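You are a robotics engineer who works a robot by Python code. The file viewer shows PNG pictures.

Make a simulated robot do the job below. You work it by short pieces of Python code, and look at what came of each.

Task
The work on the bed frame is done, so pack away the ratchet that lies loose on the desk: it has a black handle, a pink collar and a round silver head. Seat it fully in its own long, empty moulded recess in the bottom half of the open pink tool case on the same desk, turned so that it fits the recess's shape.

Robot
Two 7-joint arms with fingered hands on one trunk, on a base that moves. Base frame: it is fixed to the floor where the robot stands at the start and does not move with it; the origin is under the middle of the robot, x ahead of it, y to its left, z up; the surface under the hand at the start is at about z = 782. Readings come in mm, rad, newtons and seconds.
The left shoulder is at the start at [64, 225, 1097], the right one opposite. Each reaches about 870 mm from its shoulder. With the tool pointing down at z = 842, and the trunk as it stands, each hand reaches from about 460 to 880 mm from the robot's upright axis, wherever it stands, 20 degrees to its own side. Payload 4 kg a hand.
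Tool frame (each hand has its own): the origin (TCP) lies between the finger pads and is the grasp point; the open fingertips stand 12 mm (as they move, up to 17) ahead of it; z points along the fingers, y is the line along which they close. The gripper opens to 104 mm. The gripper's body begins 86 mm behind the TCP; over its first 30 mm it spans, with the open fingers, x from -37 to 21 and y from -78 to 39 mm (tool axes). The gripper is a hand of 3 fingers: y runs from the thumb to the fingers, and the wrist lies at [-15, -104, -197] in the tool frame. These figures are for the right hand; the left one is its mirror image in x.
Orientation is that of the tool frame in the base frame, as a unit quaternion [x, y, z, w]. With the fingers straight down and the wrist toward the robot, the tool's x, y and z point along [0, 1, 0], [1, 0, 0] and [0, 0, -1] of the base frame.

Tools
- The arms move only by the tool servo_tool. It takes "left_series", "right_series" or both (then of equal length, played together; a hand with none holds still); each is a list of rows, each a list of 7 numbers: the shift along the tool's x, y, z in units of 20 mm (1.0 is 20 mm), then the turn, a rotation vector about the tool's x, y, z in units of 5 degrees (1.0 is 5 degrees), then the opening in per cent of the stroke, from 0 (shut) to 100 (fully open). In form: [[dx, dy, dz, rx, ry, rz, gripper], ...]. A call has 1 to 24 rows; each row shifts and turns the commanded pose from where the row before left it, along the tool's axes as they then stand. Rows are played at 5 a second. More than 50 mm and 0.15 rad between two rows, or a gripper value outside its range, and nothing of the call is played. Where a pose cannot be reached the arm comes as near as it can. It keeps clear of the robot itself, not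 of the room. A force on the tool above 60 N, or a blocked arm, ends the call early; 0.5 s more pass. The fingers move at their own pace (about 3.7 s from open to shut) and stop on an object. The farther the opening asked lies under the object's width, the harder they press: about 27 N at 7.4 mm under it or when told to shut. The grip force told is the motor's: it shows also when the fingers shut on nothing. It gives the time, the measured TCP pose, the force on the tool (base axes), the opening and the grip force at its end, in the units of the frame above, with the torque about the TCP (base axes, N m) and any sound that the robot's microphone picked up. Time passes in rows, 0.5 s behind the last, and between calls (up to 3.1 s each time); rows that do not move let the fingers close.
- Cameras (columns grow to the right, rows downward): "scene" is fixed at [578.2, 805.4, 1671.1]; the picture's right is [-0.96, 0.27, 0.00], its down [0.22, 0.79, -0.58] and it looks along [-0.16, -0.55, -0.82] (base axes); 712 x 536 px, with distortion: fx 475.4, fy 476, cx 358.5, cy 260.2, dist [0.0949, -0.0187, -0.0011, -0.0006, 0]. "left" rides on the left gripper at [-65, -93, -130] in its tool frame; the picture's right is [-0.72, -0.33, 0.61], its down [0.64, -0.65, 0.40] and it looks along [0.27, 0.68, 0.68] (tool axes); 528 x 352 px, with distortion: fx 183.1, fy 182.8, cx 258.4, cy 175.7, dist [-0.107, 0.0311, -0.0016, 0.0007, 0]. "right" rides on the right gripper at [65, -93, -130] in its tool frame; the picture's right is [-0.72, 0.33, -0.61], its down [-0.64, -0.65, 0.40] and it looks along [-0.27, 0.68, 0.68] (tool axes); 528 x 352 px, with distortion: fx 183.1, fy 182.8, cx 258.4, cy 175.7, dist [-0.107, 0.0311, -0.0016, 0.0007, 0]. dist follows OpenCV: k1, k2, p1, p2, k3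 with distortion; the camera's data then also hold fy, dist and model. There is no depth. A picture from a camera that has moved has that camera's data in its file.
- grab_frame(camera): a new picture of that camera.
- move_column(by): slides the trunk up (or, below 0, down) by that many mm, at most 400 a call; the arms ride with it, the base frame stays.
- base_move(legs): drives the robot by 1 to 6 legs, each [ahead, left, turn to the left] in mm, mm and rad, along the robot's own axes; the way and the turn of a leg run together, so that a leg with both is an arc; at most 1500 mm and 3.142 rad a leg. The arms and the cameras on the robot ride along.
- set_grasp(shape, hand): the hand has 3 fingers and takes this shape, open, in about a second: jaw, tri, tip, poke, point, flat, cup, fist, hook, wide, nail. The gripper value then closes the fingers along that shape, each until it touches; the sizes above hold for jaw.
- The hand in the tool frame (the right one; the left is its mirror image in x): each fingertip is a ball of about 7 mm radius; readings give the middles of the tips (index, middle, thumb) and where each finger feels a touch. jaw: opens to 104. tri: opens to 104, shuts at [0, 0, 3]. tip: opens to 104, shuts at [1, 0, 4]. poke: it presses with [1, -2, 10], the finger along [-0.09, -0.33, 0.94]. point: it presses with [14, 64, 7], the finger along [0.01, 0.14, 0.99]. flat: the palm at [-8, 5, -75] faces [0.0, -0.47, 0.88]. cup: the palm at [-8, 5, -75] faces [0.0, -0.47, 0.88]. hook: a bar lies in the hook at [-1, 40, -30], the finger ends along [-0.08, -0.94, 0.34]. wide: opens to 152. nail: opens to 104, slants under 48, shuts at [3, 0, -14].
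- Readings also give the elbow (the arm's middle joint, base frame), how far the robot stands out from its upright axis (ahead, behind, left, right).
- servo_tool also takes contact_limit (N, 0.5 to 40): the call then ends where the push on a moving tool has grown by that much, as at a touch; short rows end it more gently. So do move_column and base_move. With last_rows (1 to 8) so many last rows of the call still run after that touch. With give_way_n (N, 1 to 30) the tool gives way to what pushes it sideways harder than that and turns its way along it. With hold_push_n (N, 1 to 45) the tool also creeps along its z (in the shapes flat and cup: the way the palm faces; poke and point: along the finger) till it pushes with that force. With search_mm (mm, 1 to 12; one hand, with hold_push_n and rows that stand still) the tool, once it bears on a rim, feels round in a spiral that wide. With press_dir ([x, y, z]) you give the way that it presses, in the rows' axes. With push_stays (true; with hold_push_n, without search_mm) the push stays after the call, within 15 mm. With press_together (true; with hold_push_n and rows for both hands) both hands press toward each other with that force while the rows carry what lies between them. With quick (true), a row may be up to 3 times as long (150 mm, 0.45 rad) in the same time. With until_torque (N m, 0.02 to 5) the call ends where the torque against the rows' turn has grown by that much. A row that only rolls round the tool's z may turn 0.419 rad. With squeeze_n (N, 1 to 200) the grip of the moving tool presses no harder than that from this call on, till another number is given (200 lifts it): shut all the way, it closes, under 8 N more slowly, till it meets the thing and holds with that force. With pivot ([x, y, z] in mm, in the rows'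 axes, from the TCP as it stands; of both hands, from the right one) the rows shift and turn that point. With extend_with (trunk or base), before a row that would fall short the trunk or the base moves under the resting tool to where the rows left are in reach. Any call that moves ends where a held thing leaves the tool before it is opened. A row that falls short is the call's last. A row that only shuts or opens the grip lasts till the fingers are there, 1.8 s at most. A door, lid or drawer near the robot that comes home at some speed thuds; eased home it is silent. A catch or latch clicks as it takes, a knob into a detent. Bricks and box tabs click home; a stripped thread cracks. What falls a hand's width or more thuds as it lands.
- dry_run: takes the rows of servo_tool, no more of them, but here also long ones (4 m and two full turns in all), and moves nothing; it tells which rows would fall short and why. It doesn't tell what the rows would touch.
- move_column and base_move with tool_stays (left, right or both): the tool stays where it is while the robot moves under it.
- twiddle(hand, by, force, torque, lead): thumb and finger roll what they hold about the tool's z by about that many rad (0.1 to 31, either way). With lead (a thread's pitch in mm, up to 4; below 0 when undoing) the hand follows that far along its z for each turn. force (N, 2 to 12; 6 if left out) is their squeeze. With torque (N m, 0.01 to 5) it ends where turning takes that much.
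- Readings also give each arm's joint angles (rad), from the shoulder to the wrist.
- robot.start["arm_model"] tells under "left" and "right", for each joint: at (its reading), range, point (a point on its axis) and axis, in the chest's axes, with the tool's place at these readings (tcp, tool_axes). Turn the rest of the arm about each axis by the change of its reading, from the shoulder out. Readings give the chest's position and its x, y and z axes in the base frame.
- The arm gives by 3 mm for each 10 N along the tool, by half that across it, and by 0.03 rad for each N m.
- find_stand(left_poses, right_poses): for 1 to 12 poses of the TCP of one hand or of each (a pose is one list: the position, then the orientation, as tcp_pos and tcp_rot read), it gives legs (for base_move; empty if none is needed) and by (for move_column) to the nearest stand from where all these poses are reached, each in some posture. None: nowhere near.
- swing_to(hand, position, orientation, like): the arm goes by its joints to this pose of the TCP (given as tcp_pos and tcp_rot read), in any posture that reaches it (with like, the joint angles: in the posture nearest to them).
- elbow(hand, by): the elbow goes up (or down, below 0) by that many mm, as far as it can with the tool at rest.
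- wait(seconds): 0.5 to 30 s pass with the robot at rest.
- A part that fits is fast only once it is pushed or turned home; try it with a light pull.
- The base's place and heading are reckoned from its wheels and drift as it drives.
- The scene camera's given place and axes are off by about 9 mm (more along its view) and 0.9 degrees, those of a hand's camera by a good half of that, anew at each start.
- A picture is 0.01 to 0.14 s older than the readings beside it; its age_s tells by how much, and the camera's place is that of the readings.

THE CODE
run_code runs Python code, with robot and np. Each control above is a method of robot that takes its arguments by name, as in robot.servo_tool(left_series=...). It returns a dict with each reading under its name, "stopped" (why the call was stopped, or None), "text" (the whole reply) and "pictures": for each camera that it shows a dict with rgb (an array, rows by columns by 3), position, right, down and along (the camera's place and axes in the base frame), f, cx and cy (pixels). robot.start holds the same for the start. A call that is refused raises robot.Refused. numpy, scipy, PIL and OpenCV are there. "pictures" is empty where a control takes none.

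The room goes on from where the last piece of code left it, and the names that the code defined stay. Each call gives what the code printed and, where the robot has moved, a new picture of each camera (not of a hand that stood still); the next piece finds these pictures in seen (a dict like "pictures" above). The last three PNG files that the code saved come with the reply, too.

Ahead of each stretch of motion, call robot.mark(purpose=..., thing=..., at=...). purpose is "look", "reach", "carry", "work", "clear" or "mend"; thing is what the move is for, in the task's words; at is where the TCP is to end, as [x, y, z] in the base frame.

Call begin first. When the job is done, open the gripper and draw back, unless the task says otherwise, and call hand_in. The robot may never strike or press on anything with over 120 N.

Request:
begin()

```text
The code runs in /workdir/runs/start0.
clock: 0.0
left_tcp_pos: [377.6, 424.6, 990.3]
left_tcp_rot: [0.707, 0.707, -0.002, 0.0]
left_contact_force: [-0.1, 0.4, 0.4]
left_torque: [0.01, -0.03, -0.02]
left_finger_gap: 103.6
left_gripper_force: 0.0
left_shape: jaw
left_fingertips: [[-6.0, 57.7, 2.9], [10.5, 58.7, 3.6], [0.0, -59.3, 2.2]]
left_joint angles: [-0.311, 1.189, 0.846, 2.32, 1.379, -1.6, 0.38]
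left_elbow: [26.5, 529.5, 1003.7]
right_tcp_pos: [623.6, 54.3, 1056.3]
right_tcp_rot: [0.708, 0.707, -0.001, 0.001]
right_contact_force: [0.1, 0.5, 0.3]
right_torque: [-0.01, 0.01, 0.01]
right_finger_gap: 103.6
right_gripper_force: 0.2
right_shape: jaw
right_fingertips: [[5.7, 58.6, 3.1], [-11.5, 59.0, 3.6], [0.1, -59.4, 1.9]]
right_joint angles: [1.318, 0.138, -0.424, 1.452, 0.379, -1.974, 0.799]
right_elbow: [401.2, -174.5, 1043.7]
trunk travel left (down, up): [-511.0, 429.0]
robot x, y, heading: [-2.5, 1.3, 0.002]
stands out: [700.0, 305.0, 601.0, 305.0]
chest position: [2.7, 2.0, 1096.3]
chest axes: [[1.0, 0.0, -0.0021], [0.0, 1.0, -0.0022], [0.0021, 0.0022, 1.0]]
at 0 s; pictures: scene, right, left
```

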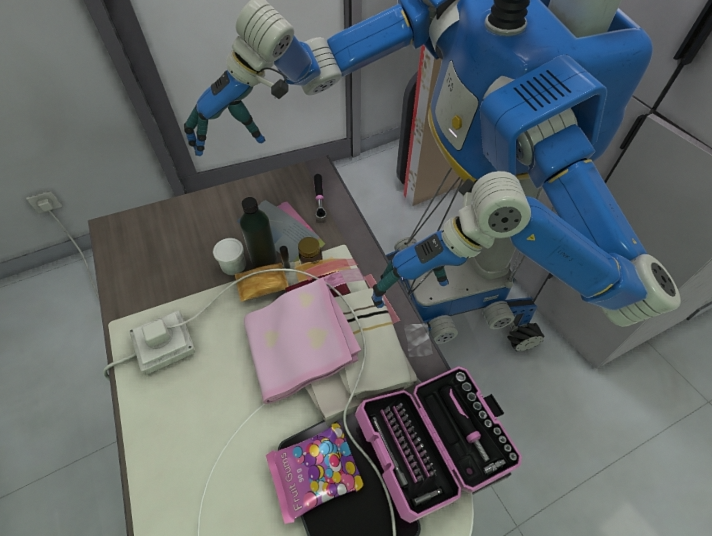

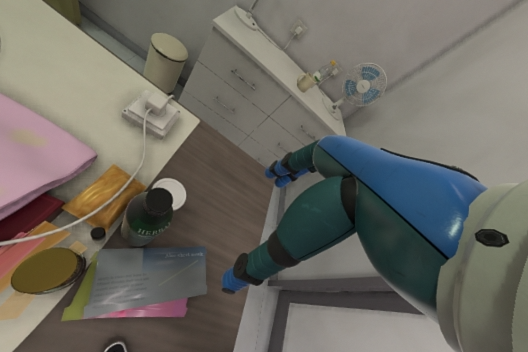

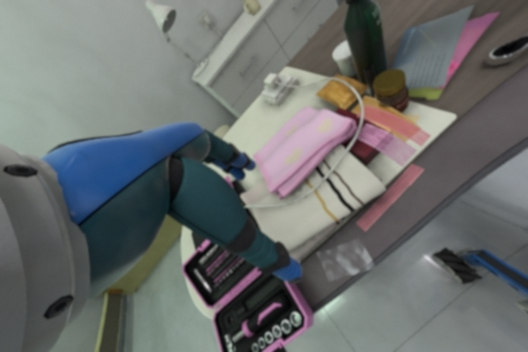

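```python
from PIL import Image
import cv2
S=robot.start
print(S.keys())
for k,p in S['pictures'].items():
    print(k,{a:(b if a!='rgb' else b.shape) for a,b in p.items()})
def crop(p,box,s,name):
    im=Image.fromarray(p['rgb']).crop(box); im=im.resize((im.width*s,im.height*s),Image.BICUBIC); im.save(name)
sc=S['pictures']['scene']
crop(sc,(345,350,535,536),6,'case.png')
crop(sc,(280,155,360,245),10,'rat.png')
crop(S['pictures']['left'],(170,220,340,352),6,'l.png')
print(S['arm_model'])
```

```text
dict_keys(['stopped', 'text', 'clock', 'left_tcp_pos', 'left_tcp_rot', 'left_contact_force', 'left_torque', 'left_finger_gap', 'left_gripper_force', 'left_shape', 'left_fingertips', 'left_joint angles', 'left_elbow', 'right_tcp_pos', 'right_tcp_rot', 'right_contact_force', 'right_torque', 'right_finger_gap', 'right_gripper_force', 'right_shape', 'right_fingertips', 'right_joint angles', 'right_elbow', 'trunk travel left (down, up)', 'robot x, y, heading', 'stands out', 'chest position', 'chest axes', 'pictures', 'arm_model'])
scene {'position': array([ 578.2,  805.4, 1671.1]), 'right': array([-0.9619,  0.2735,  0.    ]), 'down': array([ 0.2237,  0.7866, -0.5756]), 'along': array([-0.1574, -0.5536, -0.8178]), 'f': 475.4, 'cx': 358.5, 'cy': 260.2, 'fy': 476.0, 'dist': array([ 0.0949, -0.0187, -0.0011, -0.0006,  0.    ]), 'model': 'radial', 'age_s': 0.073, 'rgb': (536, 712, 3)}
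right {'position': array([ 528.8,  117. , 1185.9]), 'right': array([ 0.3272, -0.7177,  0.6146]), 'down': array([-0.6528, -0.642 , -0.4021]), 'along': array([ 0.6832, -0.2696, -0.6786]), 'f': 183.1, 'cx': 258.4, 'cy': 175.7, 'fy': 182.8, 'dist': array([-0.107 ,  0.0311, -0.0016,  0.0007,  0.    ]), 'model': 'radial', 'age_s': 0.05, 'rgb': (352, 528, 3)}
left {'position': array([ 283.5,  360.5, 1120.2]), 'right': array([-0.3277, -0.7189, -0.6131]), 'down': array([-0.6529,  0.6413, -0.4031]), 'along': array([ 0.683 ,  0.2682, -0.6795]), 'f': 183.1, 'cx': 258.4, 'cy': 175.7, 'fy': 182.8, 'dist': array([-0.107 ,  0.0311, -0.0016,  0.0007,  0.    ]), 'model': 'radial', 'age_s': 0.032, 'rgb': (352, 528, 3)}
{'left': {'at': [-0.31049, 1.18874, 0.84666, 2.31989, 1.37916, -1.60012, 0.38013], 'range': [[-1.15192, 2.96706], [-0.40143, 2.56563], [-2.56563, 2.56563], [0.03491, 2.51327], [-2.86234, 2.86234], [-2.00713, 2.00713], [-3.00197, 3.00197]], 'point': [[67.7, 152.6, 1.3], [61.4, 222.3, 2.4], [43.0, 310.6, -30.5], [24.2, 527.0, -92.8], [110.4, 516.1, -30.9], [267.5, 435.0, 95.9], [300.7, 435.2, 52.1]], 'axis': [[0.0006, -0.9547, -0.2976], [0.9528, 0.0909, -0.2896], [0.1918, -0.9197, 0.3425], [0.5579, -0.1849, -0.809], [-0.7219, 0.3728, -0.583], [-0.2956, -0.9279, -0.2273], [-0.6043, -0.0027, 0.7968]], 'slides': [False, False, False, False, False, False, False], 'tcp': [372.6, 420.6, -101.0], 'tool_axes': [[0.0, 1.0, 0.0033], [1.0, 0.0, 0.0031], [0.0031, 0.0033, -1.0]]}, 'right': {'at': [1.31807, 0.13788, -0.42412, 1.45229, 0.37926, -1.97344, 0.79866], 'range': [[-1.15192, 2.96706], [-0.40143, 2.56563], [-2.56563, 2.56563], [0.03491, 2.51327], [-2.86234, 2.86234], [-2.00713, 2.00713], [-3.00197, 3.00197]], 'point': [[67.7, -157.4, 0.7], [87.7, -222.8, 15.4], [179.5, -215.0, -11.6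], [398.5, -177.1, -52.4], [454.5, -109.6, 8.5], [514.1, 33.4, 161.3], [547.3, 33.5, 117.5]], 'axis': [[-0.0006, -0.956, 0.2935], [-0.2482, -0.2841, -0.9261], [0.9561, 0.0819, -0.2813], [0.2441, -0.7537, 0.6102], [0.274, 0.6572, 0.7022], [0.5712, -0.6986, 0.4309], [0.6045, 0.0028, -0.7966]], 'slides': [False, False, False, False, False, False, False], 'tcp': [619.2, 49.1, -35.6], 'tool_axes': [[-0.0007, 1.0, 0.003], [1.0, 0.0007, 0.0033], [0.0033, 0.003, -1.0]]}}
at 0 s; pictures: case.png, rat.png, l.png
```

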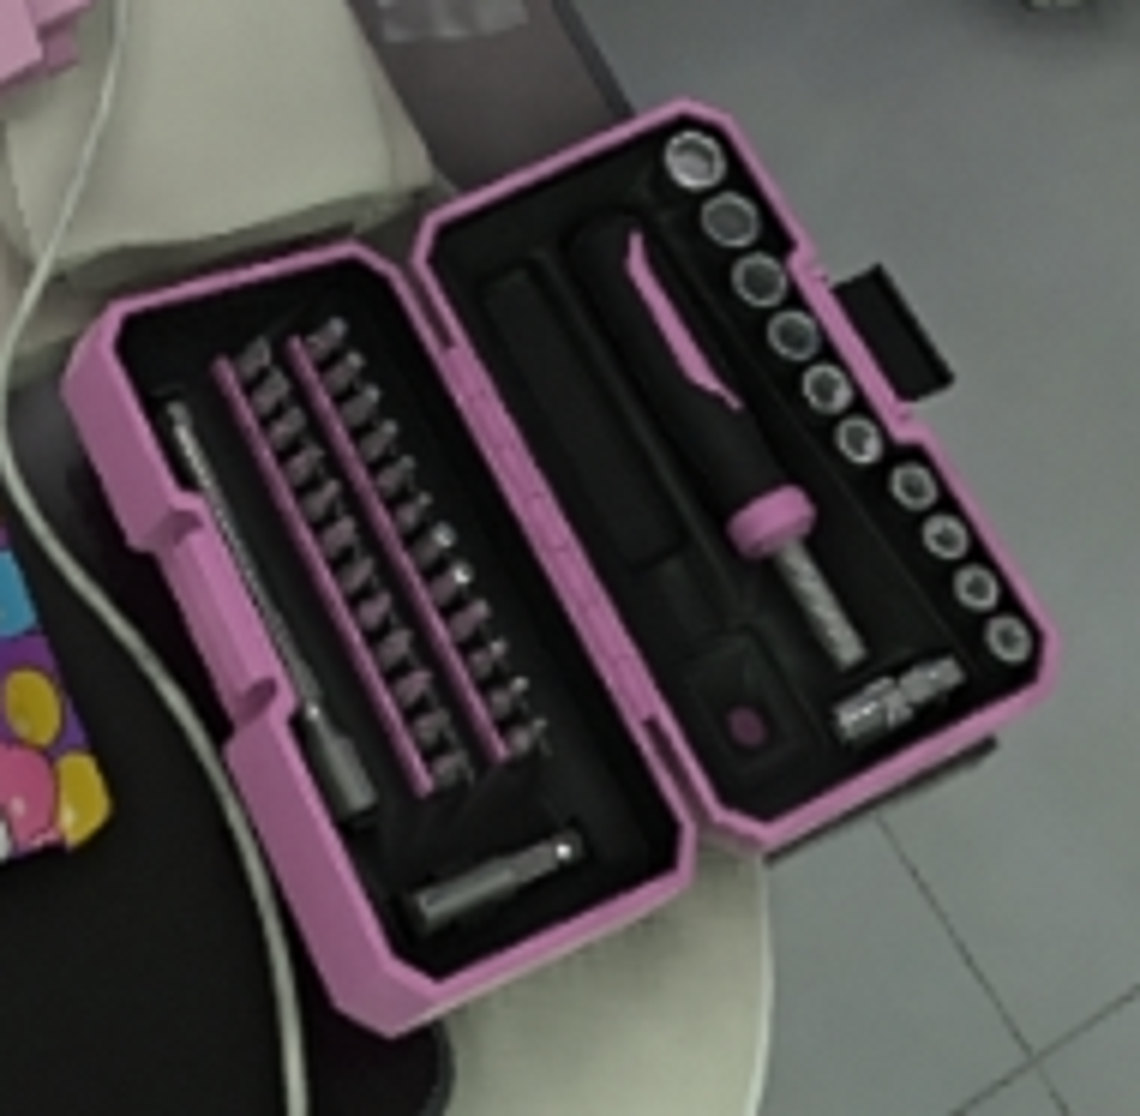

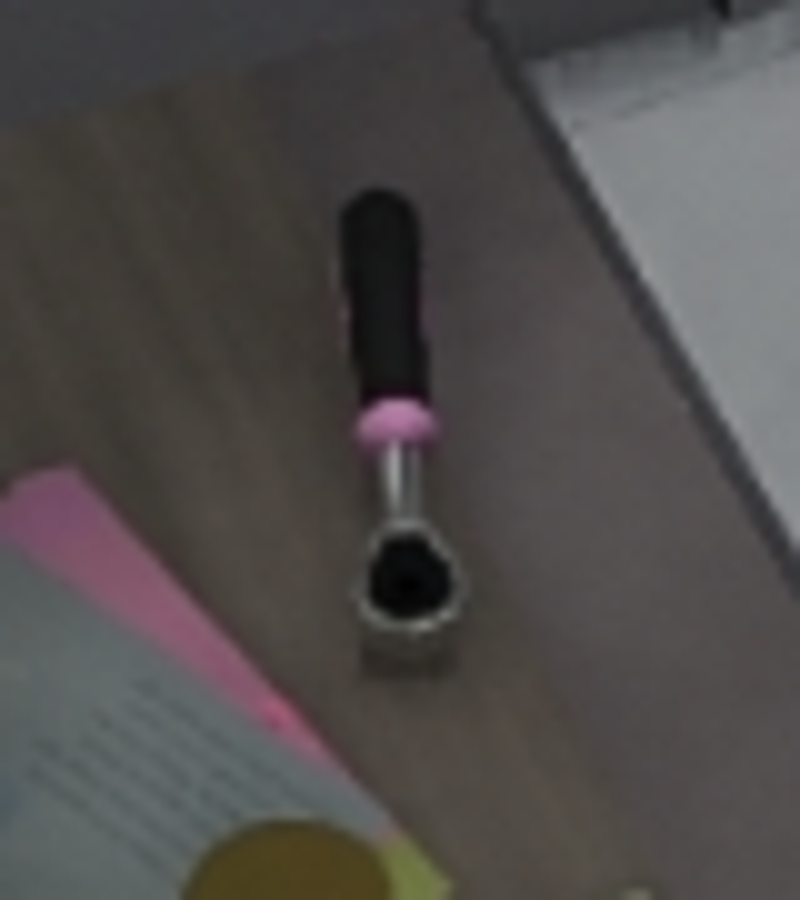

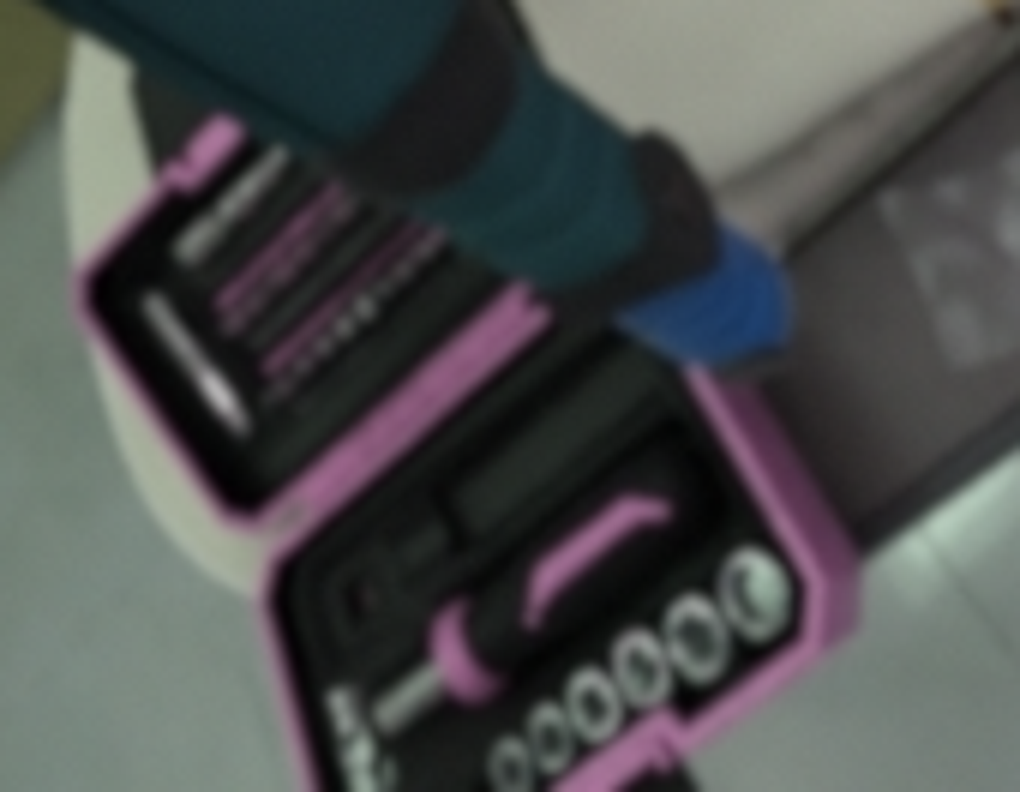

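```python
from scipy.spatial.transform import Rotation as Rot
def KD(p): return np.array([[p['f'],0,p['cx']],[0,p['fy'],p['cy']],[0,0,1.]]),np.array(p['dist'],float)
def Rc(p):
    M=np.array([p['right'],p['down'],p['along']]).T
    u,s,vt=np.linalg.svd(M); return u@vt
def ray(p,uv):
    K,D=KD(p)
    x=cv2.undistortPointsIter(np.array([[uv]],float),K,D,None,None,(cv2.TERM_CRITERIA_COUNT|cv2.TERM_CRITERIA_EPS,100,1e-10))[0,0]
    d=Rc(p)@np.array([x[0],x[1],1]); return d/np.linalg.norm(d)
def onz(p,uv,z):
    d=ray(p,uv); return p['position']+d*(z-p['position'][2])/d[2]
def proj(p,X):
    K,D=KD(p); X=np.atleast_2d(np.array(X,float))
    Xc=(X-p['position'])@Rc(p)
    return cv2.projectPoints(Xc,np.zeros(3),np.zeros(3),K,D)[0][:,0]
def tri(obs):
    A=np.zeros((3,3));b=np.zeros(3)
    for p,uv in obs:
        d=ray(p,uv);M=np.eye(3)-np.outer(d,d);A+=M;b+=M@p['position']
    X=np.linalg.solve(A,b)
    return X,[np.round(np.linalg.norm(np.cross(X-p['position'],ray(p,uv))),1) for p,uv in obs]
def avg(cam,n=8):
    fr=[]
    for i in range(n):
        r=robot.grab_frame(camera=cam); p=r['pictures'][cam]; fr.append(p['rgb'].astype(float))
    p=dict(p); p['rgb']=np.mean(fr,0); return p
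def show(p,box,s,name,gamma=1.0,gain=1.0,grid=10,marks=None):
    x0,y0,x1,y1=box
    a=np.array(p['rgb'],float)[y0:y1,x0:x1]/255
    a=cv2.resize(a,None,fx=s,fy=s,interpolation=cv2.INTER_CUBIC)
    a=(np.clip(a*gain,0,1)**gamma*255).astype(np.uint8).copy()
    if grid:
        for x in range(-(-x0//grid)*grid,x1,grid):
            X=int((x-x0+.5)*s); cv2.line(a,(X,0),(X,8),(255,255,0),1); cv2.putText(a,str(x),(X-12,20),0,.38,(255,255,0),1)
        for y in range(-(-y0//grid)*grid,y1,grid):
            Y=int((y-y0+.5)*s); cv2.line(a,(0,Y),(8,Y),(255,255,0),1); cv2.putText(a,str(y),(10,Y+4),0,.38,(255,255,0),1)
    if marks is not None:
        for m in marks: cv2.circle(a,(int((m[0]-x0+.5)*s),int((m[1]-y0+.5)*s)),2,(0,255,255),-1)
    Image.fromarray(a).save(name)
sc0=avg('scene',12); l0=avg('left',12); r0=avg('right',6)
show(sc0,(405,360,525,500),8,'case.png',gamma=.6,gain=2.5)
show(l0,(205,265,325,352),9,'l.png',gamma=.6,gain=2.2)
show(l0,(468,20,528,80),14,'l2.png',gamma=.8)
for uv in [(317.5,174),(319.5,197),(320.5,212.5)]: print(uv,onz(sc0,uv,795))
for uv in [(429,396),(452,444),(469,471)]: print(uv,onz(sc0,uv,805))
```

```text
(317.5, 174) [436.90890955 -76.70265853 795.        ]
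(319.5, 197) [450.21154968   1.89587677 795.        ]
(320.5, 212.5) [459.44949936  51.59505684 795.        ]
(429, 396) [370.12267488 548.55174495 805.        ]
(452, 444) [362.0779804  637.14604536 805.        ]
(469, 471) [351.47172487 683.94125864 805.        ]
at 0 s; pictures: case.png, l.png, l2.png
```

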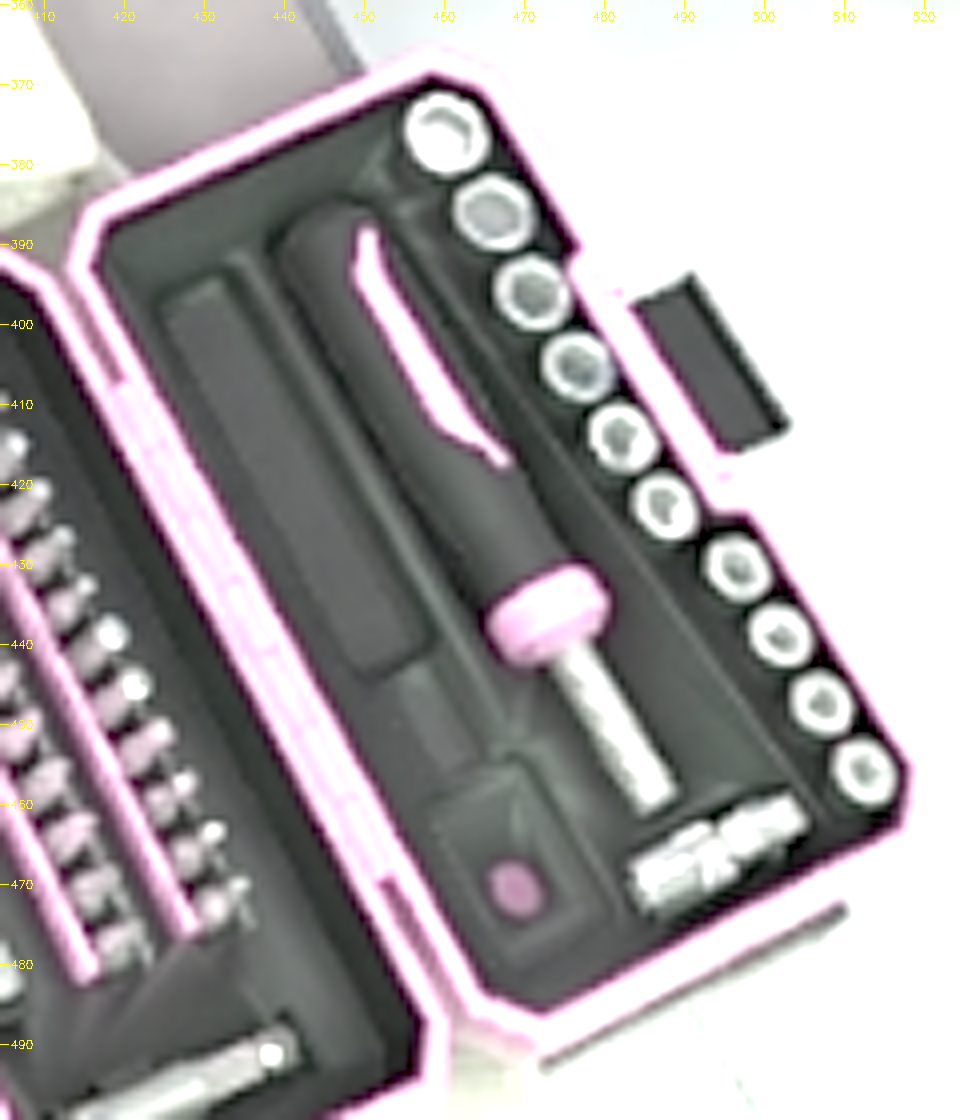

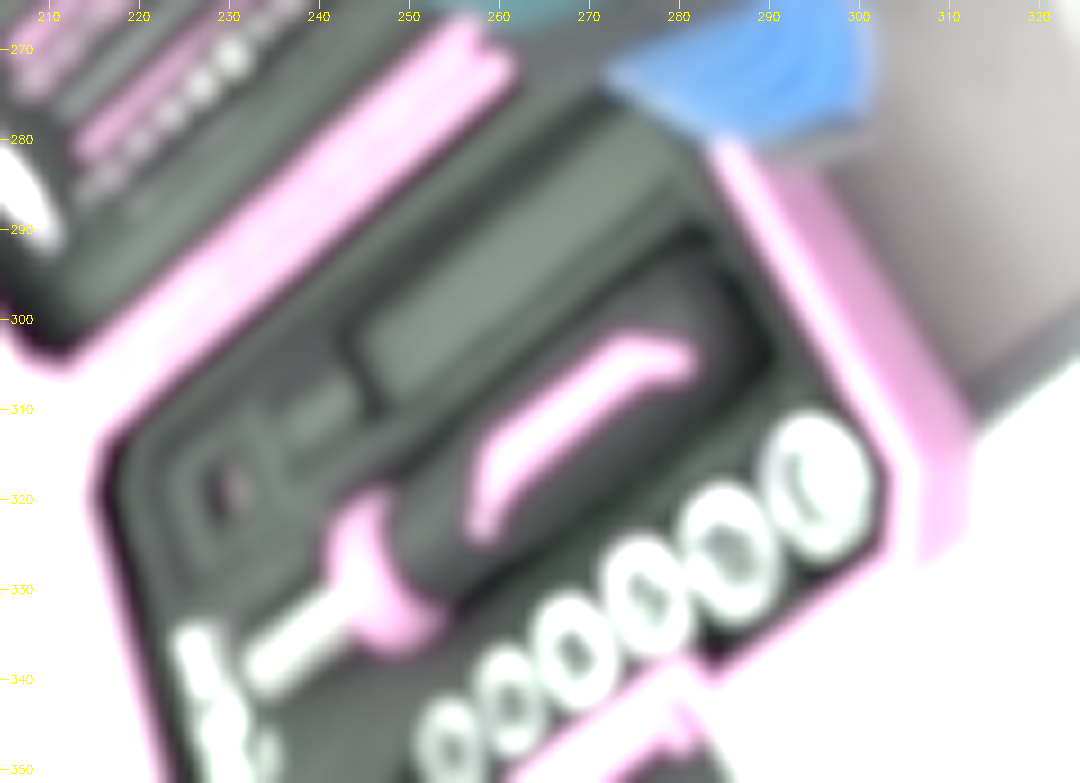

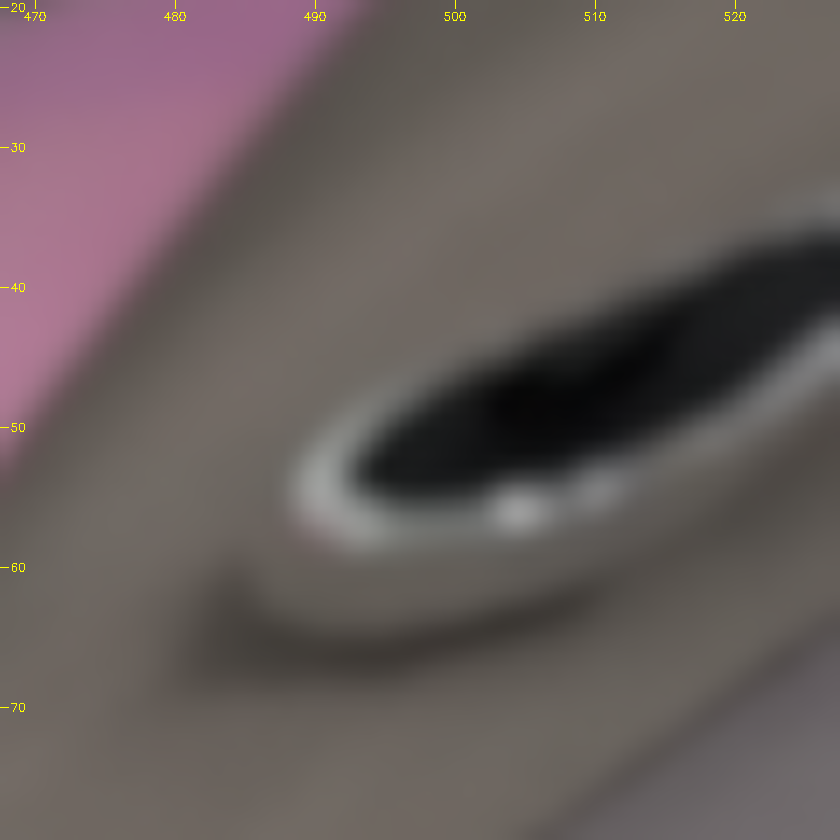

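```python
pairs={'sock1':((460.2,376.2),(295.3,318.2)),'sock2':((466,386),(285.5,325.8)),'sock3':((470.8,396),(276.3,330.8)),'sock4':((476.5,405.3),(268.2,337)),
'hole':((468.8,470.6),(230.5,319)),'collar':((473,436),(245,328)),'shaft_end':((486.5,459.5),(233,340)),'hp_end':((454,442),(246,306))}
for k,(a,b) in pairs.items(): print(k,tri([(sc0,a),(l0,b)]))
show(sc0,(300,165,340,230),16,'rat.png',gamma=.7,gain=1.5)
show(r0,(80,315,160,352),12,'r.png',gamma=.8)
show(l0,(264,0,528,200),4,'l2.png',gamma=.8,grid=20)
print(tri([(sc0,(320.4,212.7)),(l0,(507,48))]))
```

```text
sock1 (array([302.32778281, 532.48245781, 815.23381922]), [np.float64(1.0), np.float64(1.0)])
sock2 (array([299.47055301, 553.05464941, 816.50258309]), [np.float64(1.5), np.float64(1.5)])
sock3 (array([298.78634452, 572.46554142, 816.81045361]), [np.float64(1.4), np.float64(1.4)])
sock4 (array([296.05389526, 590.78899379, 817.64713617]), [np.float64(1.6), np.float64(1.6)])
hole (array([349.74722703, 682.74060076, 799.90177648]), [np.float64(0.5), np.float64(0.5)])
collar (array([322.99136474, 636.86324393, 814.59840529]), [np.float64(1.6), np.float64(1.6)])
shaft_end (array([315.27280407, 676.58110893, 810.23522522]), [np.float64(2.0), np.float64(2.0)])
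hp_end (array([356.34785704, 634.10115862, 800.4245751 ]), [np.float64(0.1), np.float64(0.1)])
(array([459.20635268,  48.63393895, 797.09395273]), [np.float64(4.1), np.float64(4.1)])
at 0 s; pictures: rat.png, r.png, l2.png
```

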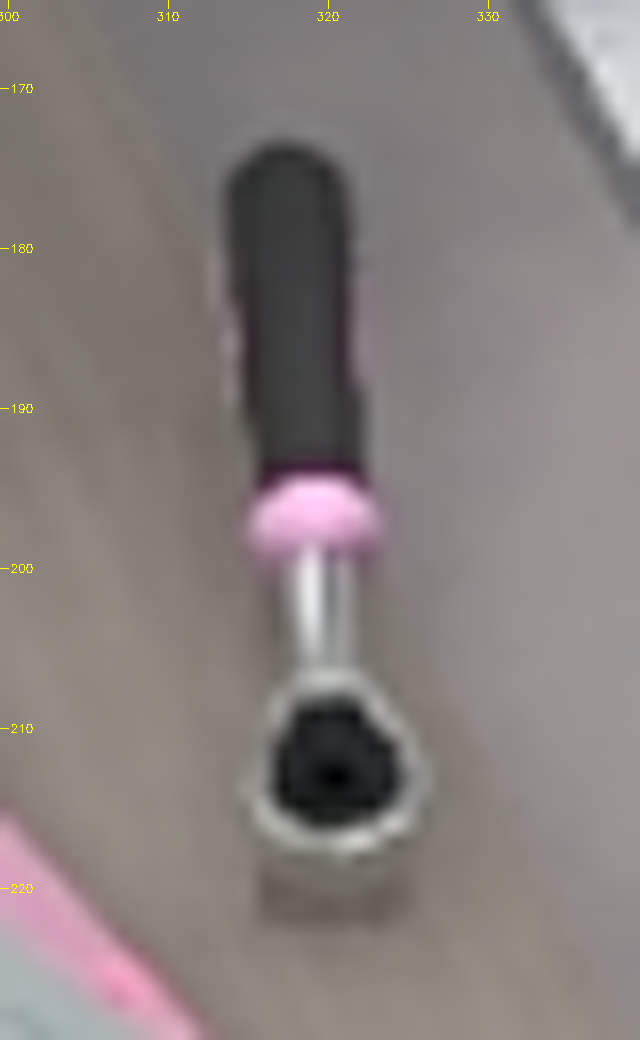

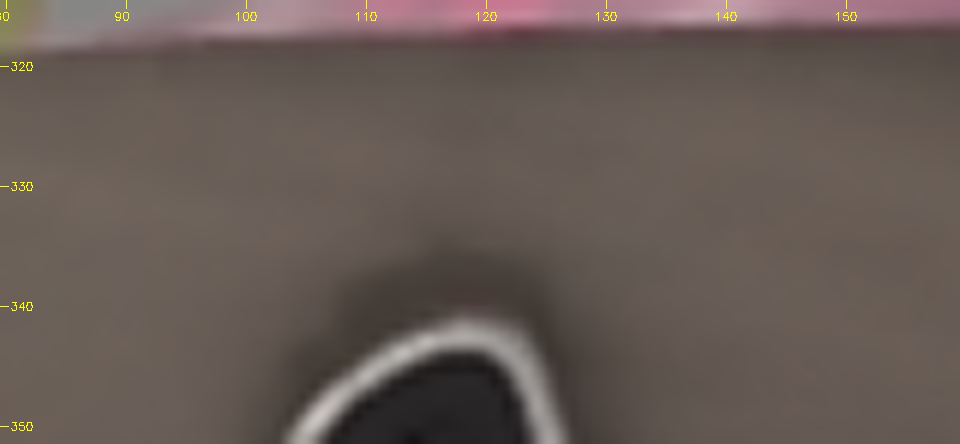

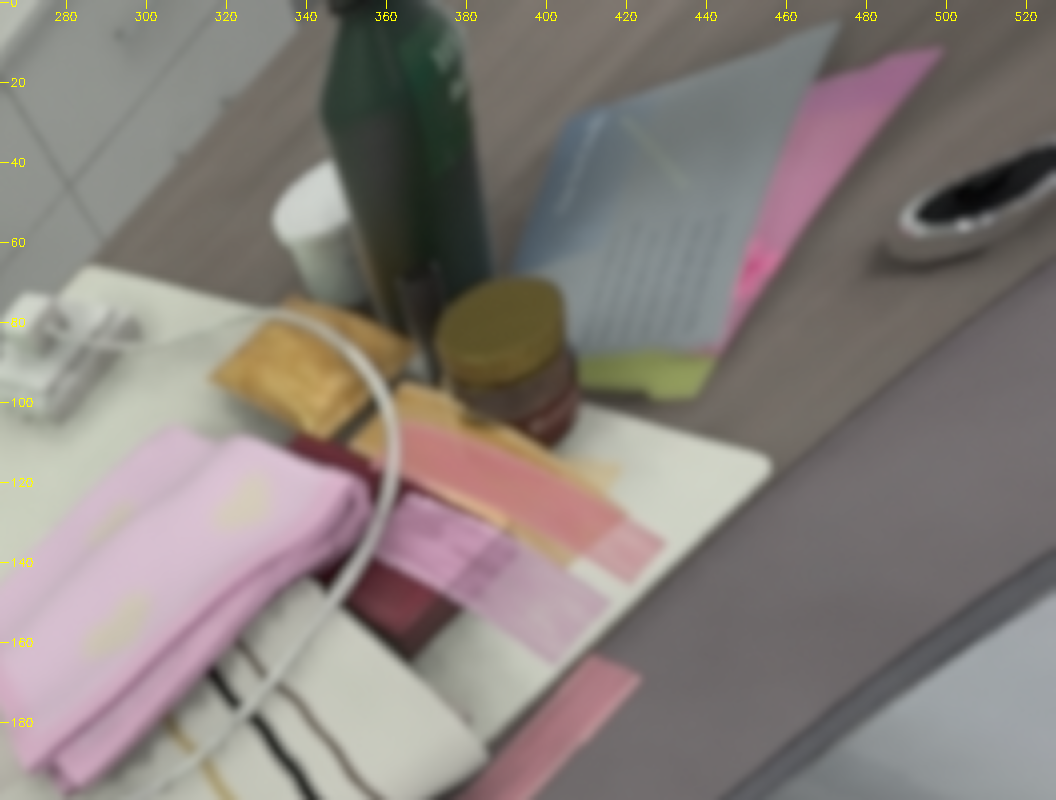

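```python
def rect(p,c,ang,z,L,W,res=0.2,gamma=.6,gain=2.5,tick=10):
    # picture: columns along u (direction ang), rows along -v (v = left of u)
    u=np.array([np.cos(ang),np.sin(ang),0]);v=np.array([-np.sin(ang),np.cos(ang),0])
    a=np.arange(-L/2,L/2,res);b=np.arange(W/2,-W/2,-res)
    A,B=np.meshgrid(a,b)
    X=np.array([c[0],c[1],z])+A[...,None]*u+B[...,None]*v
    uv=proj(p,X.reshape(-1,3)).reshape(A.shape+(2,)).astype(np.float32)
    im=cv2.remap(np.array(p['rgb'],np.float32),uv[...,0],uv[...,1],cv2.INTER_CUBIC)/255
    im=(np.clip(im*gain,0,1)**gamma*255).astype(np.uint8).copy()
    for t in range(int(-L/2//tick*tick),int(L/2),tick):
        x=int((t+L/2)/res); cv2.line(im,(x,0),(x,8),(255,255,0)); cv2.putText(im,str(t),(x-10,20),0,.38,(255,255,0))
    for t in range(int(-W/2//tick*tick),int(W/2),tick):
        y=int((W/2-t)/res); cv2.line(im,(0,y),(8,y),(255,255,0)); cv2.putText(im,str(t),(10,y+4),0,.38,(255,255,0))
    return im
a=rect(sc0,(357,620),np.radians(98),803,200,80,gamma=.9,gain=5)
b=rect(l0,(357,620),np.radians(98),803,200,80,gamma=.9,gain=4)
c=rect(sc0,(448,-8),np.radians(80),797,200,60,gamma=.8,gain=1.8)
Image.fromarray(np.vstack([a,b,c])).save('rect.png')
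for k,(a,b) in {'rimA':((458,366.8),(304,316.5)),'rimB':((466,369.5),(305,327)),'rimC':((463.5,485.5),(216,312.5)),'rimD':((472,488.5),(214.5,320.5)),'notch':((477,391),(283,340))}.items(): print(k,tri([(sc0,a),(l0,b)]))
for uv in [(328,157),(385,258),(448,366),(90,221)]: print('desk',onz(sc0,uv,782))
for uv in [(600,367),(712,305),(405,205),(440,195)]: print('floor',onz(sc0,uv,0))
print('bottle',tri([(sc0,(249.5,204)),(r0,(159,200))]))
print('jar',tri([(sc0,(309,246)),(r0,(45,270)),(l0,(389,81))]))
```

```text
rimA (array([299.50180211, 515.58102301, 818.26306455]), [np.float64(1.5), np.float64(1.5)])
rimB (array([286.72908938, 523.08791039, 814.91345925]), [np.float64(0.8), np.float64(0.8)])
rimC (array([370.92726363, 703.18075693, 815.97396014]), [np.float64(0.9), np.float64(0.9)])
rimD (array([359.07896519, 710.9253609 , 816.40748111]), [np.float64(1.5), np.float64(1.5)])
notch (array([284.13510173, 566.67078663, 816.15558184]), [np.float64(1.2), np.float64(1.2)])
desk [ 393.27767153 -143.91041953  782.        ]
desk [346.90760085 214.20422269 782.        ]
desk [307.30973285 496.00452171 782.        ]
desk [984.70066946 -77.55847348 782.        ]
floor [-457.77192999  370.52840045    0.        ]
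floor [-1.00281937e+03  2.53899425e+02 -2.27373675e-13]
floor [ -38.36797574 -569.18294605    0.        ]
floor [-2.17577482e+02 -5.82736805e+02  2.27373675e-13]
bottle (array([614.20438276, 127.35459857, 954.16855462]), [np.float64(2.4), np.float64(2.4)])
jar (array([510.89117725, 176.8644661 , 848.52435241]), [np.float64(5.3), np.float64(5.2), np.float64(4.7)])
at 0 s; pictures: rect.png
```

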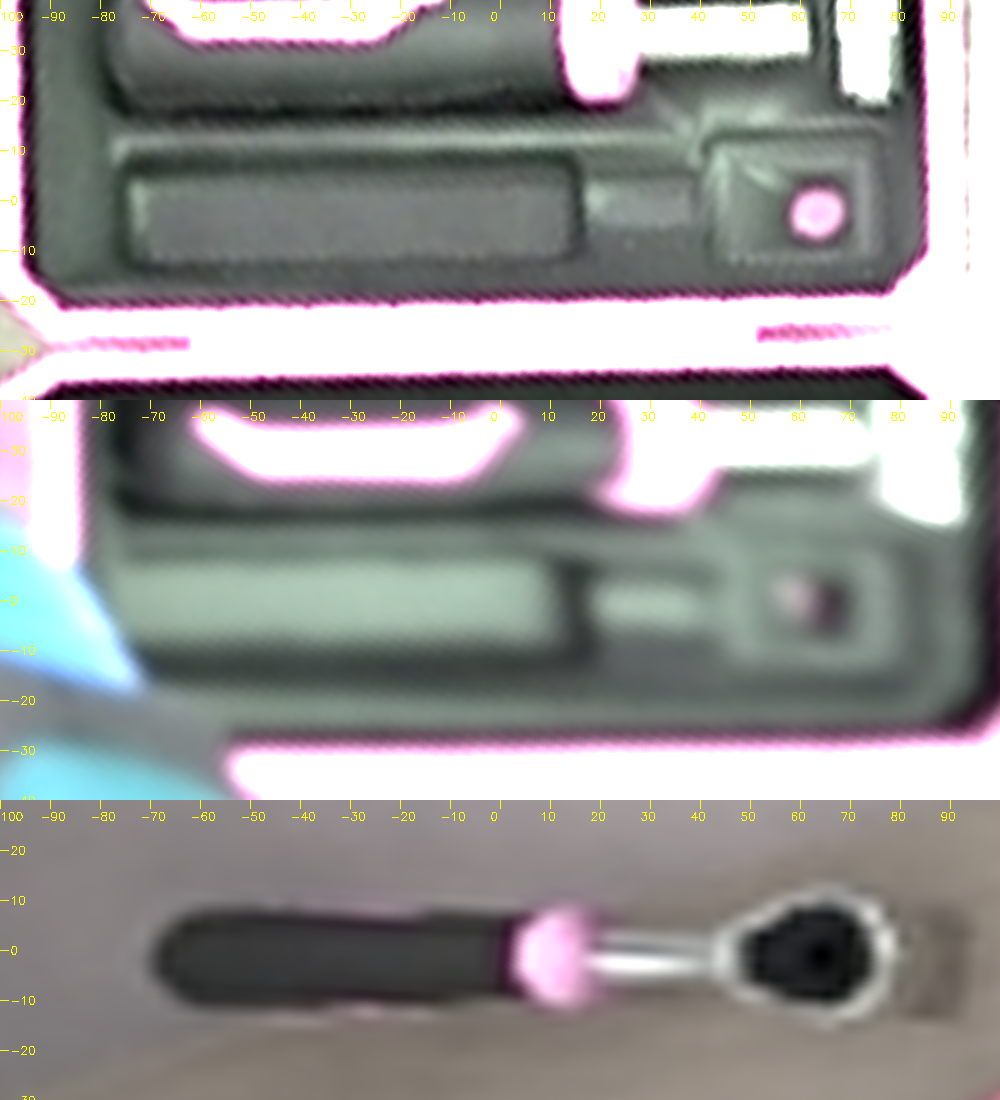

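```python
from scipy.spatial.transform import Slerp
np.set_printoptions(precision=2,suppress=True)
def Rtool(deg,pitch=0):
    a=np.radians(deg);x=np.array([np.cos(a),np.sin(a),0]);z=np.array([0,0,-1.]);y=np.cross(z,x)
    # pitch>0: tool +x (head) goes down
    return Rot.from_matrix(np.array([x,y,z]).T)*Rot.from_rotvec([0,-np.radians(pitch),0])
last=S
def pose(r=None,h='right'):
    r=r or last
    return np.array(r[h+'_tcp_pos'],float),Rot.from_quat(r[h+'_tcp_rot'])
def rows_from(poses,grips,start=None):
    p,R=start or pose(); rows=[]
    for (q,Q),g in zip(poses,grips):
        rows.append([*map(float,R.inv().apply(q-p)/20),*map(float,np.degrees((R.inv()*Q).as_rotvec())/5),float(g)]); p,R=q,Q
    return rows
def path(q,Q,n,g0,g1,via=None,start=None,ease=True):
    p,R=start or pose(); q=np.array(q,float)
    t=np.arange(1,n+1)/n; s=(1-np.cos(np.pi*t))/2 if ease else t
    sl=Slerp([0,1],Rot.concatenate([R,Q]))
    c=(p+q)/2 if via is None else np.array(via,float)
    ps=[((1-a)**2*p+2*a*(1-a)*c+a*a*q,sl(a)) for a in s]
    return rows_from(ps,[g0+(g1-g0)*a for a in t],(p,R))
print(Rtool(98,10).apply([1,0,0]))
rows=path([444,-36,850],Rtool(80),14,100,48,via=[470,-25,1010])
print(robot.dry_run(right_series=rows)['text'])
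print(robot.find_stand(right_poses=[[363,592,828,*Rtool(98.5,11).as_quat()],[363,592,900,*Rtool(98.5,11).as_quat()],[352,675,820,*Rtool(98.5,0).as_quat()]])['text'])
```

```text
[-0.14  0.98 -0.17]
every row is in reach
right fingertips at the last pose, as now bent (base frame): [[501.0, -42.0, 848.0], [499.0, -58.0, 847.0], [385.0, -27.0, 849.0]]
legs: [[0.0, 450.0, 0.0]]
by: 0.0
at 0 s; pictures: scene
```

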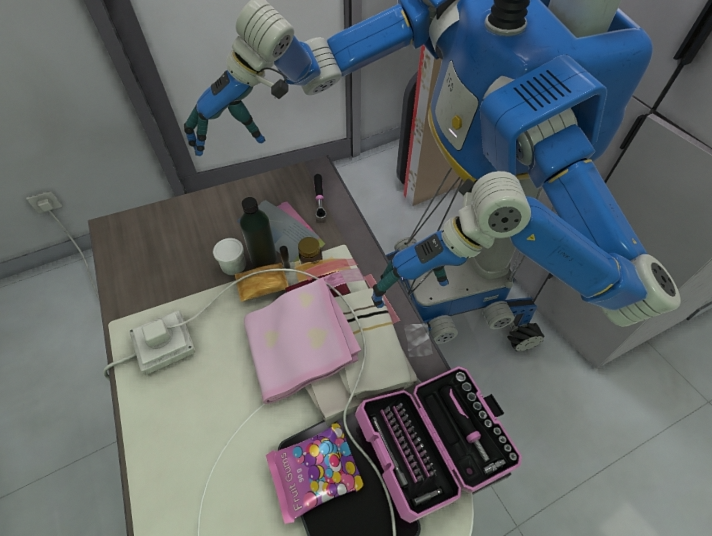

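```python
robot.mark(purpose="reach",thing="ratchet",at=[444,-36,798])
last=robot.servo_tool(right_series=rows); print(last['text'])
r1=avg('right',6); sc1=avg('scene',6); st1=last
show(r1,(120,100,400,340),4,'r.png',gamma=.8,gain=1.3,grid=20)
```

```text
clock: 3.9
left_tcp_pos: [377.4, 424.9, 990.6]
left_tcp_rot: [0.707, 0.707, -0.002, 0.0]
left_contact_force: [-0.1, -0.1, 0.4]
left_torque: [0.0, 0.0, 0.0]
left_finger_gap: 103.6
left_gripper_force: 0.1
left_shape: jaw
left_fingertips: [[-6.0, 57.7, 2.9], [10.5, 58.7, 3.6], [0.0, -59.3, 2.2]]
left_joint angles: [-0.312, 1.185, 0.845, 2.318, 1.377, -1.597, 0.375]
left_elbow: [26.5, 529.5, 1003.7]
right_tcp_pos: [444.1, -35.9, 853.9]
right_tcp_rot: [0.764, 0.645, 0.0, 0.001]
right_contact_force: [0.2, 0.0, -0.5]
right_torque: [0.02, 0.01, -0.03]
right_finger_gap: 50.2
right_gripper_force: 0.0
right_shape: jaw
right_fingertips: [[4.9, 32.1, 4.3], [-10.2, 32.0, 4.6], [0.5, -33.1, 3.1]]
right_joint angles: [1.299, 0.757, -1.349, 2.307, 0.78, -1.763, 1.929]
right_elbow: [381.5, -351.4, 1073.2]
right joints allow a turn about the tool's z of: [1.047, -4.712]
trunk travel left (down, up): [-511.0, 429.0]
robot x, y, heading: [-2.5, 1.3, 0.002]
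stands out: [509.0, 305.0, 600.0, 413.0]
chest position: [2.2, 2.2, 1097.6]
chest axes: [[1.0, 0.0, -0.0018], [0.0, 1.0, -0.0015], [0.0018, 0.0015, 1.0]]
at 4 s; pictures: scene, right, r.png
```

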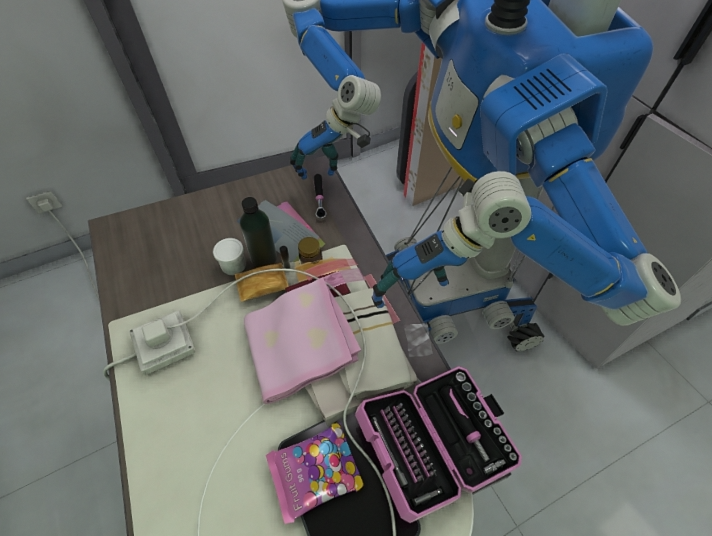

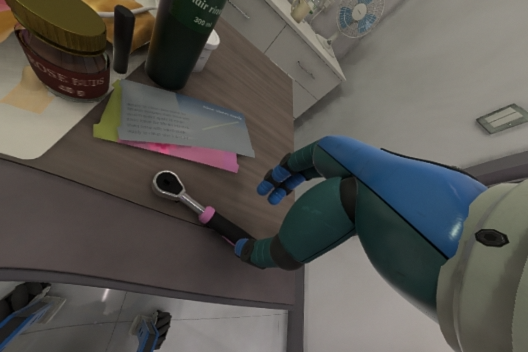

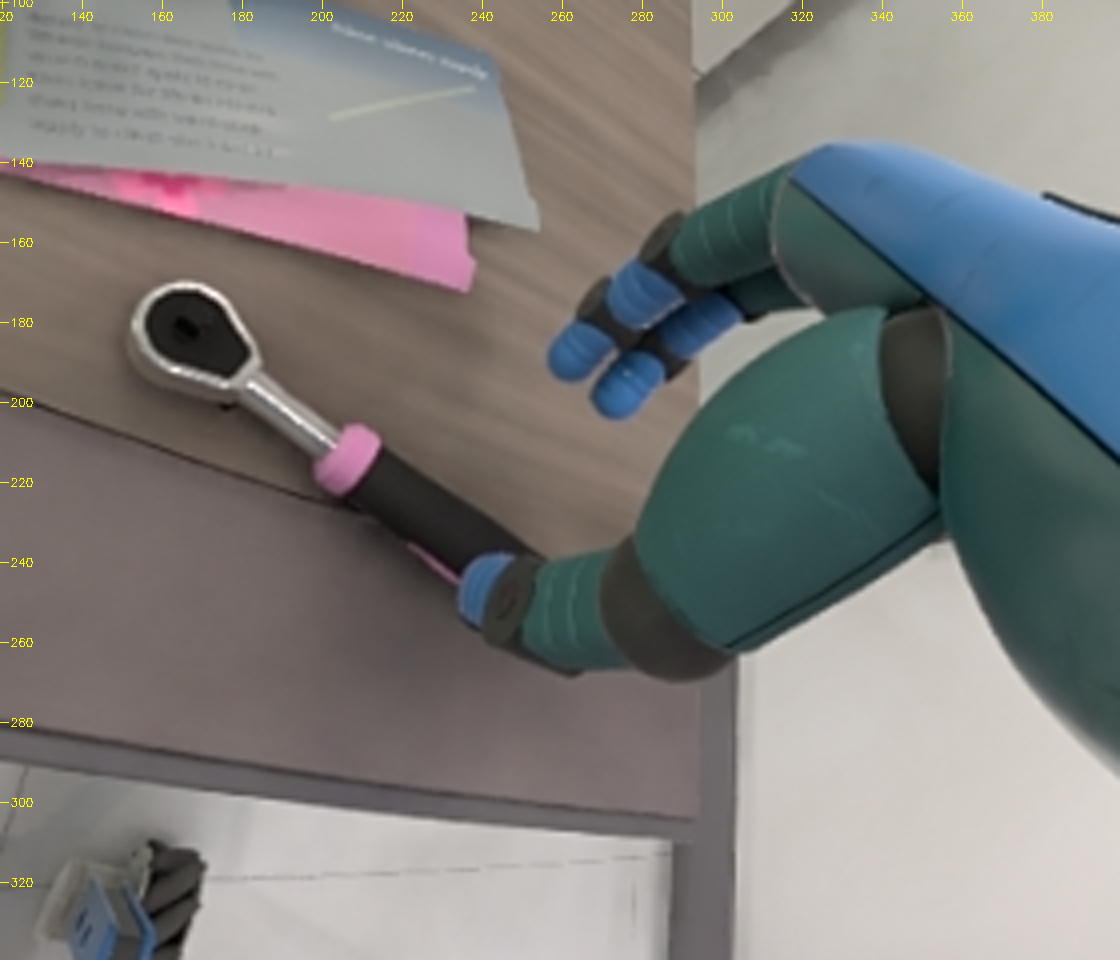

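```python
r1=avg('right',16)
show(r1,(140,160,250,255),11,'r.png',gamma=.6,gain=1.5)
show(r1,(145,163,195,208),20,'r2.png',gamma=.7,gain=4,grid=5)
print({k:v for k,v in r1.items() if k!='rgb'})
print(robot.grab_frame(camera='right')['text'])
print('collar',tri([(sc0,(319.2,197.3)),(r1,(206.3,214.3))]))
print('btn',tri([(sc0,(320.4,212.7)),(r1,(166,181))]))
print('card corner',tri([(r0,(206.5,293.5)),(r1,(254,157))]))
print('pink corner',tri([(r0,(185,316.5)),(r1,(237,172.5))]))
print('green corner',tri([(r0,(61.5,320)),(r1,(93,136.5))]))
p,R=pose()
print(proj(r1,p+R.apply(np.array(last['right_fingertips']))))
```

```text
{'position': array([361.6,  43.5, 982.9]), 'right': array([ 0.2 , -0.76,  0.61]), 'down': array([-0.75, -0.52, -0.4 ]), 'along': array([ 0.63, -0.38, -0.68]), 'f': 183.1, 'cx': 258.4, 'cy': 175.7, 'fy': 182.8, 'dist': array([-0.11,  0.03, -0.  ,  0.  ,  0.  ]), 'model': 'radial', 'age_s': 0.021}
taken
collar (array([449.6 , -14.59, 777.93]), [np.float64(1.6), np.float64(1.6)])
btn (array([459.07,  43.82, 785.98]), [np.float64(0.7), np.float64(0.7)])
card corner (array([578.74, -54.6 , 782.35]), [np.float64(2.8), np.float64(2.8)])
pink corner (array([528.09, -34.87, 784.23]), [np.float64(2.8), np.float64(2.8)])
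green corner (array([464.88, 123.68, 782.72]), [np.float64(2.3), np.float64(2.3)])
[[260.46 184.51]
 [270.28 193.44]
 [239.98 241.16]]
at 4 s; pictures: r.png, r2.png
```

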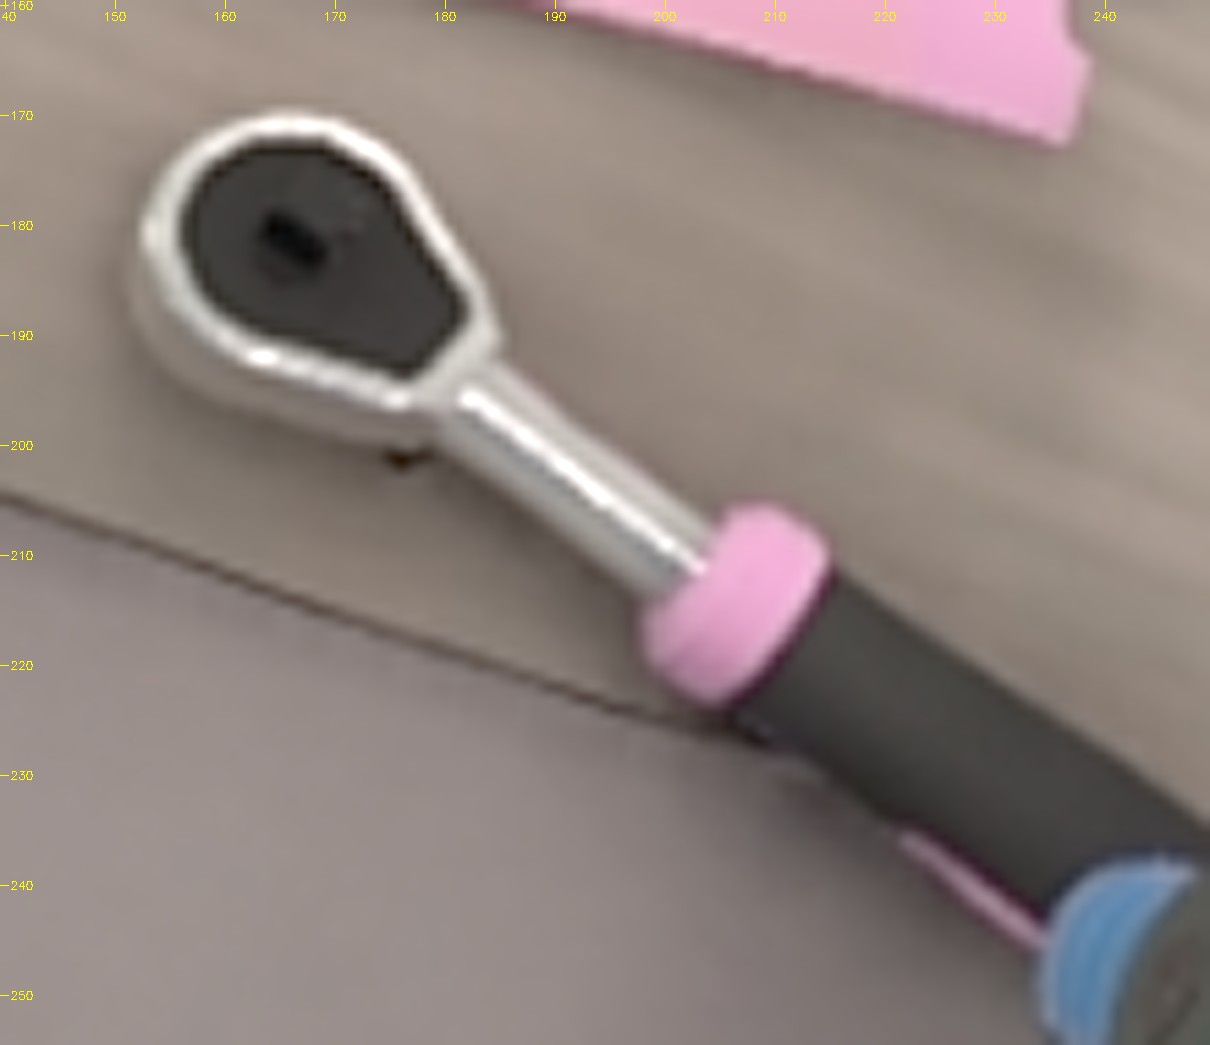

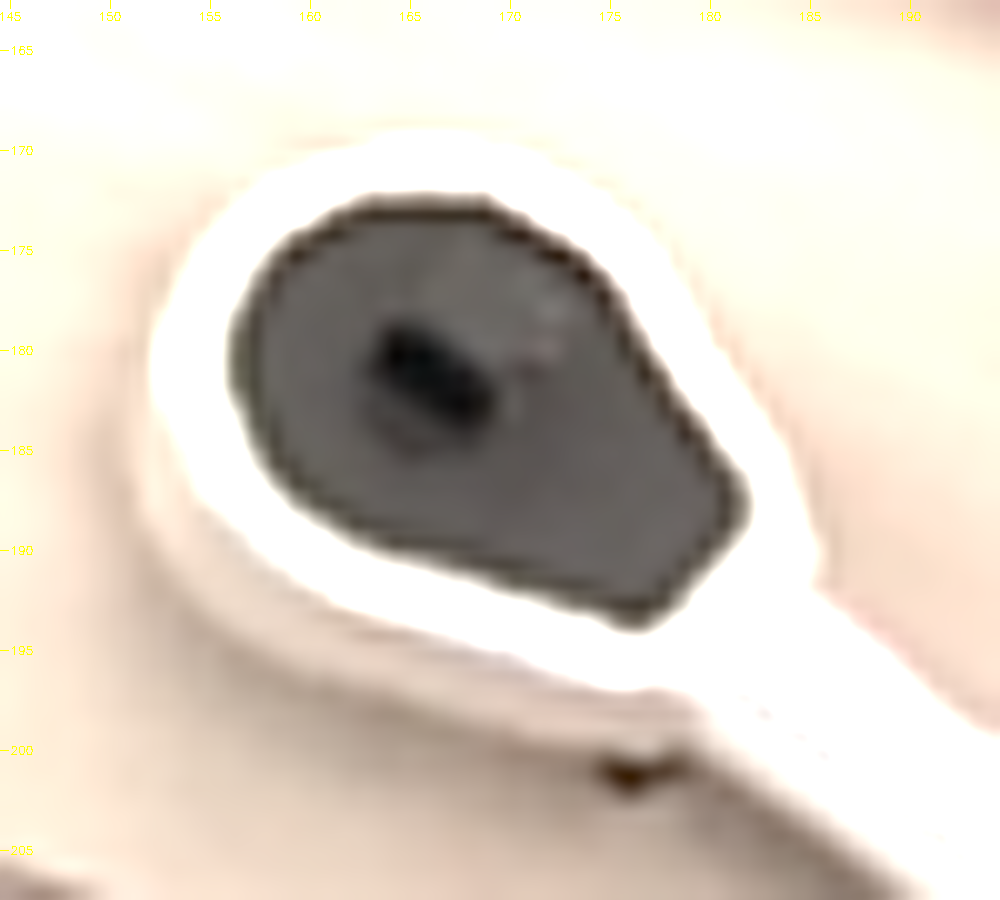

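```python
show(r1,(225,165,300,265),10,'r.png',gamma=.8,gain=1.3,grid=5)
ims=[rect(p,(520,60),np.radians(90),783,440,300,res=0.6,gamma=.8,gain=1.3,tick=40) for p in (r0,r1,sc1,l0)]
Image.fromarray(np.vstack([np.hstack(ims[:2]),np.hstack(ims[2:])])).save('rect.png')
show(r0,(210,150,310,300),7,'r2.png',gamma=.8,gain=1.3,grid=5)
```

```text
at 4 s; pictures: r.png, rect.png, r2.png
```

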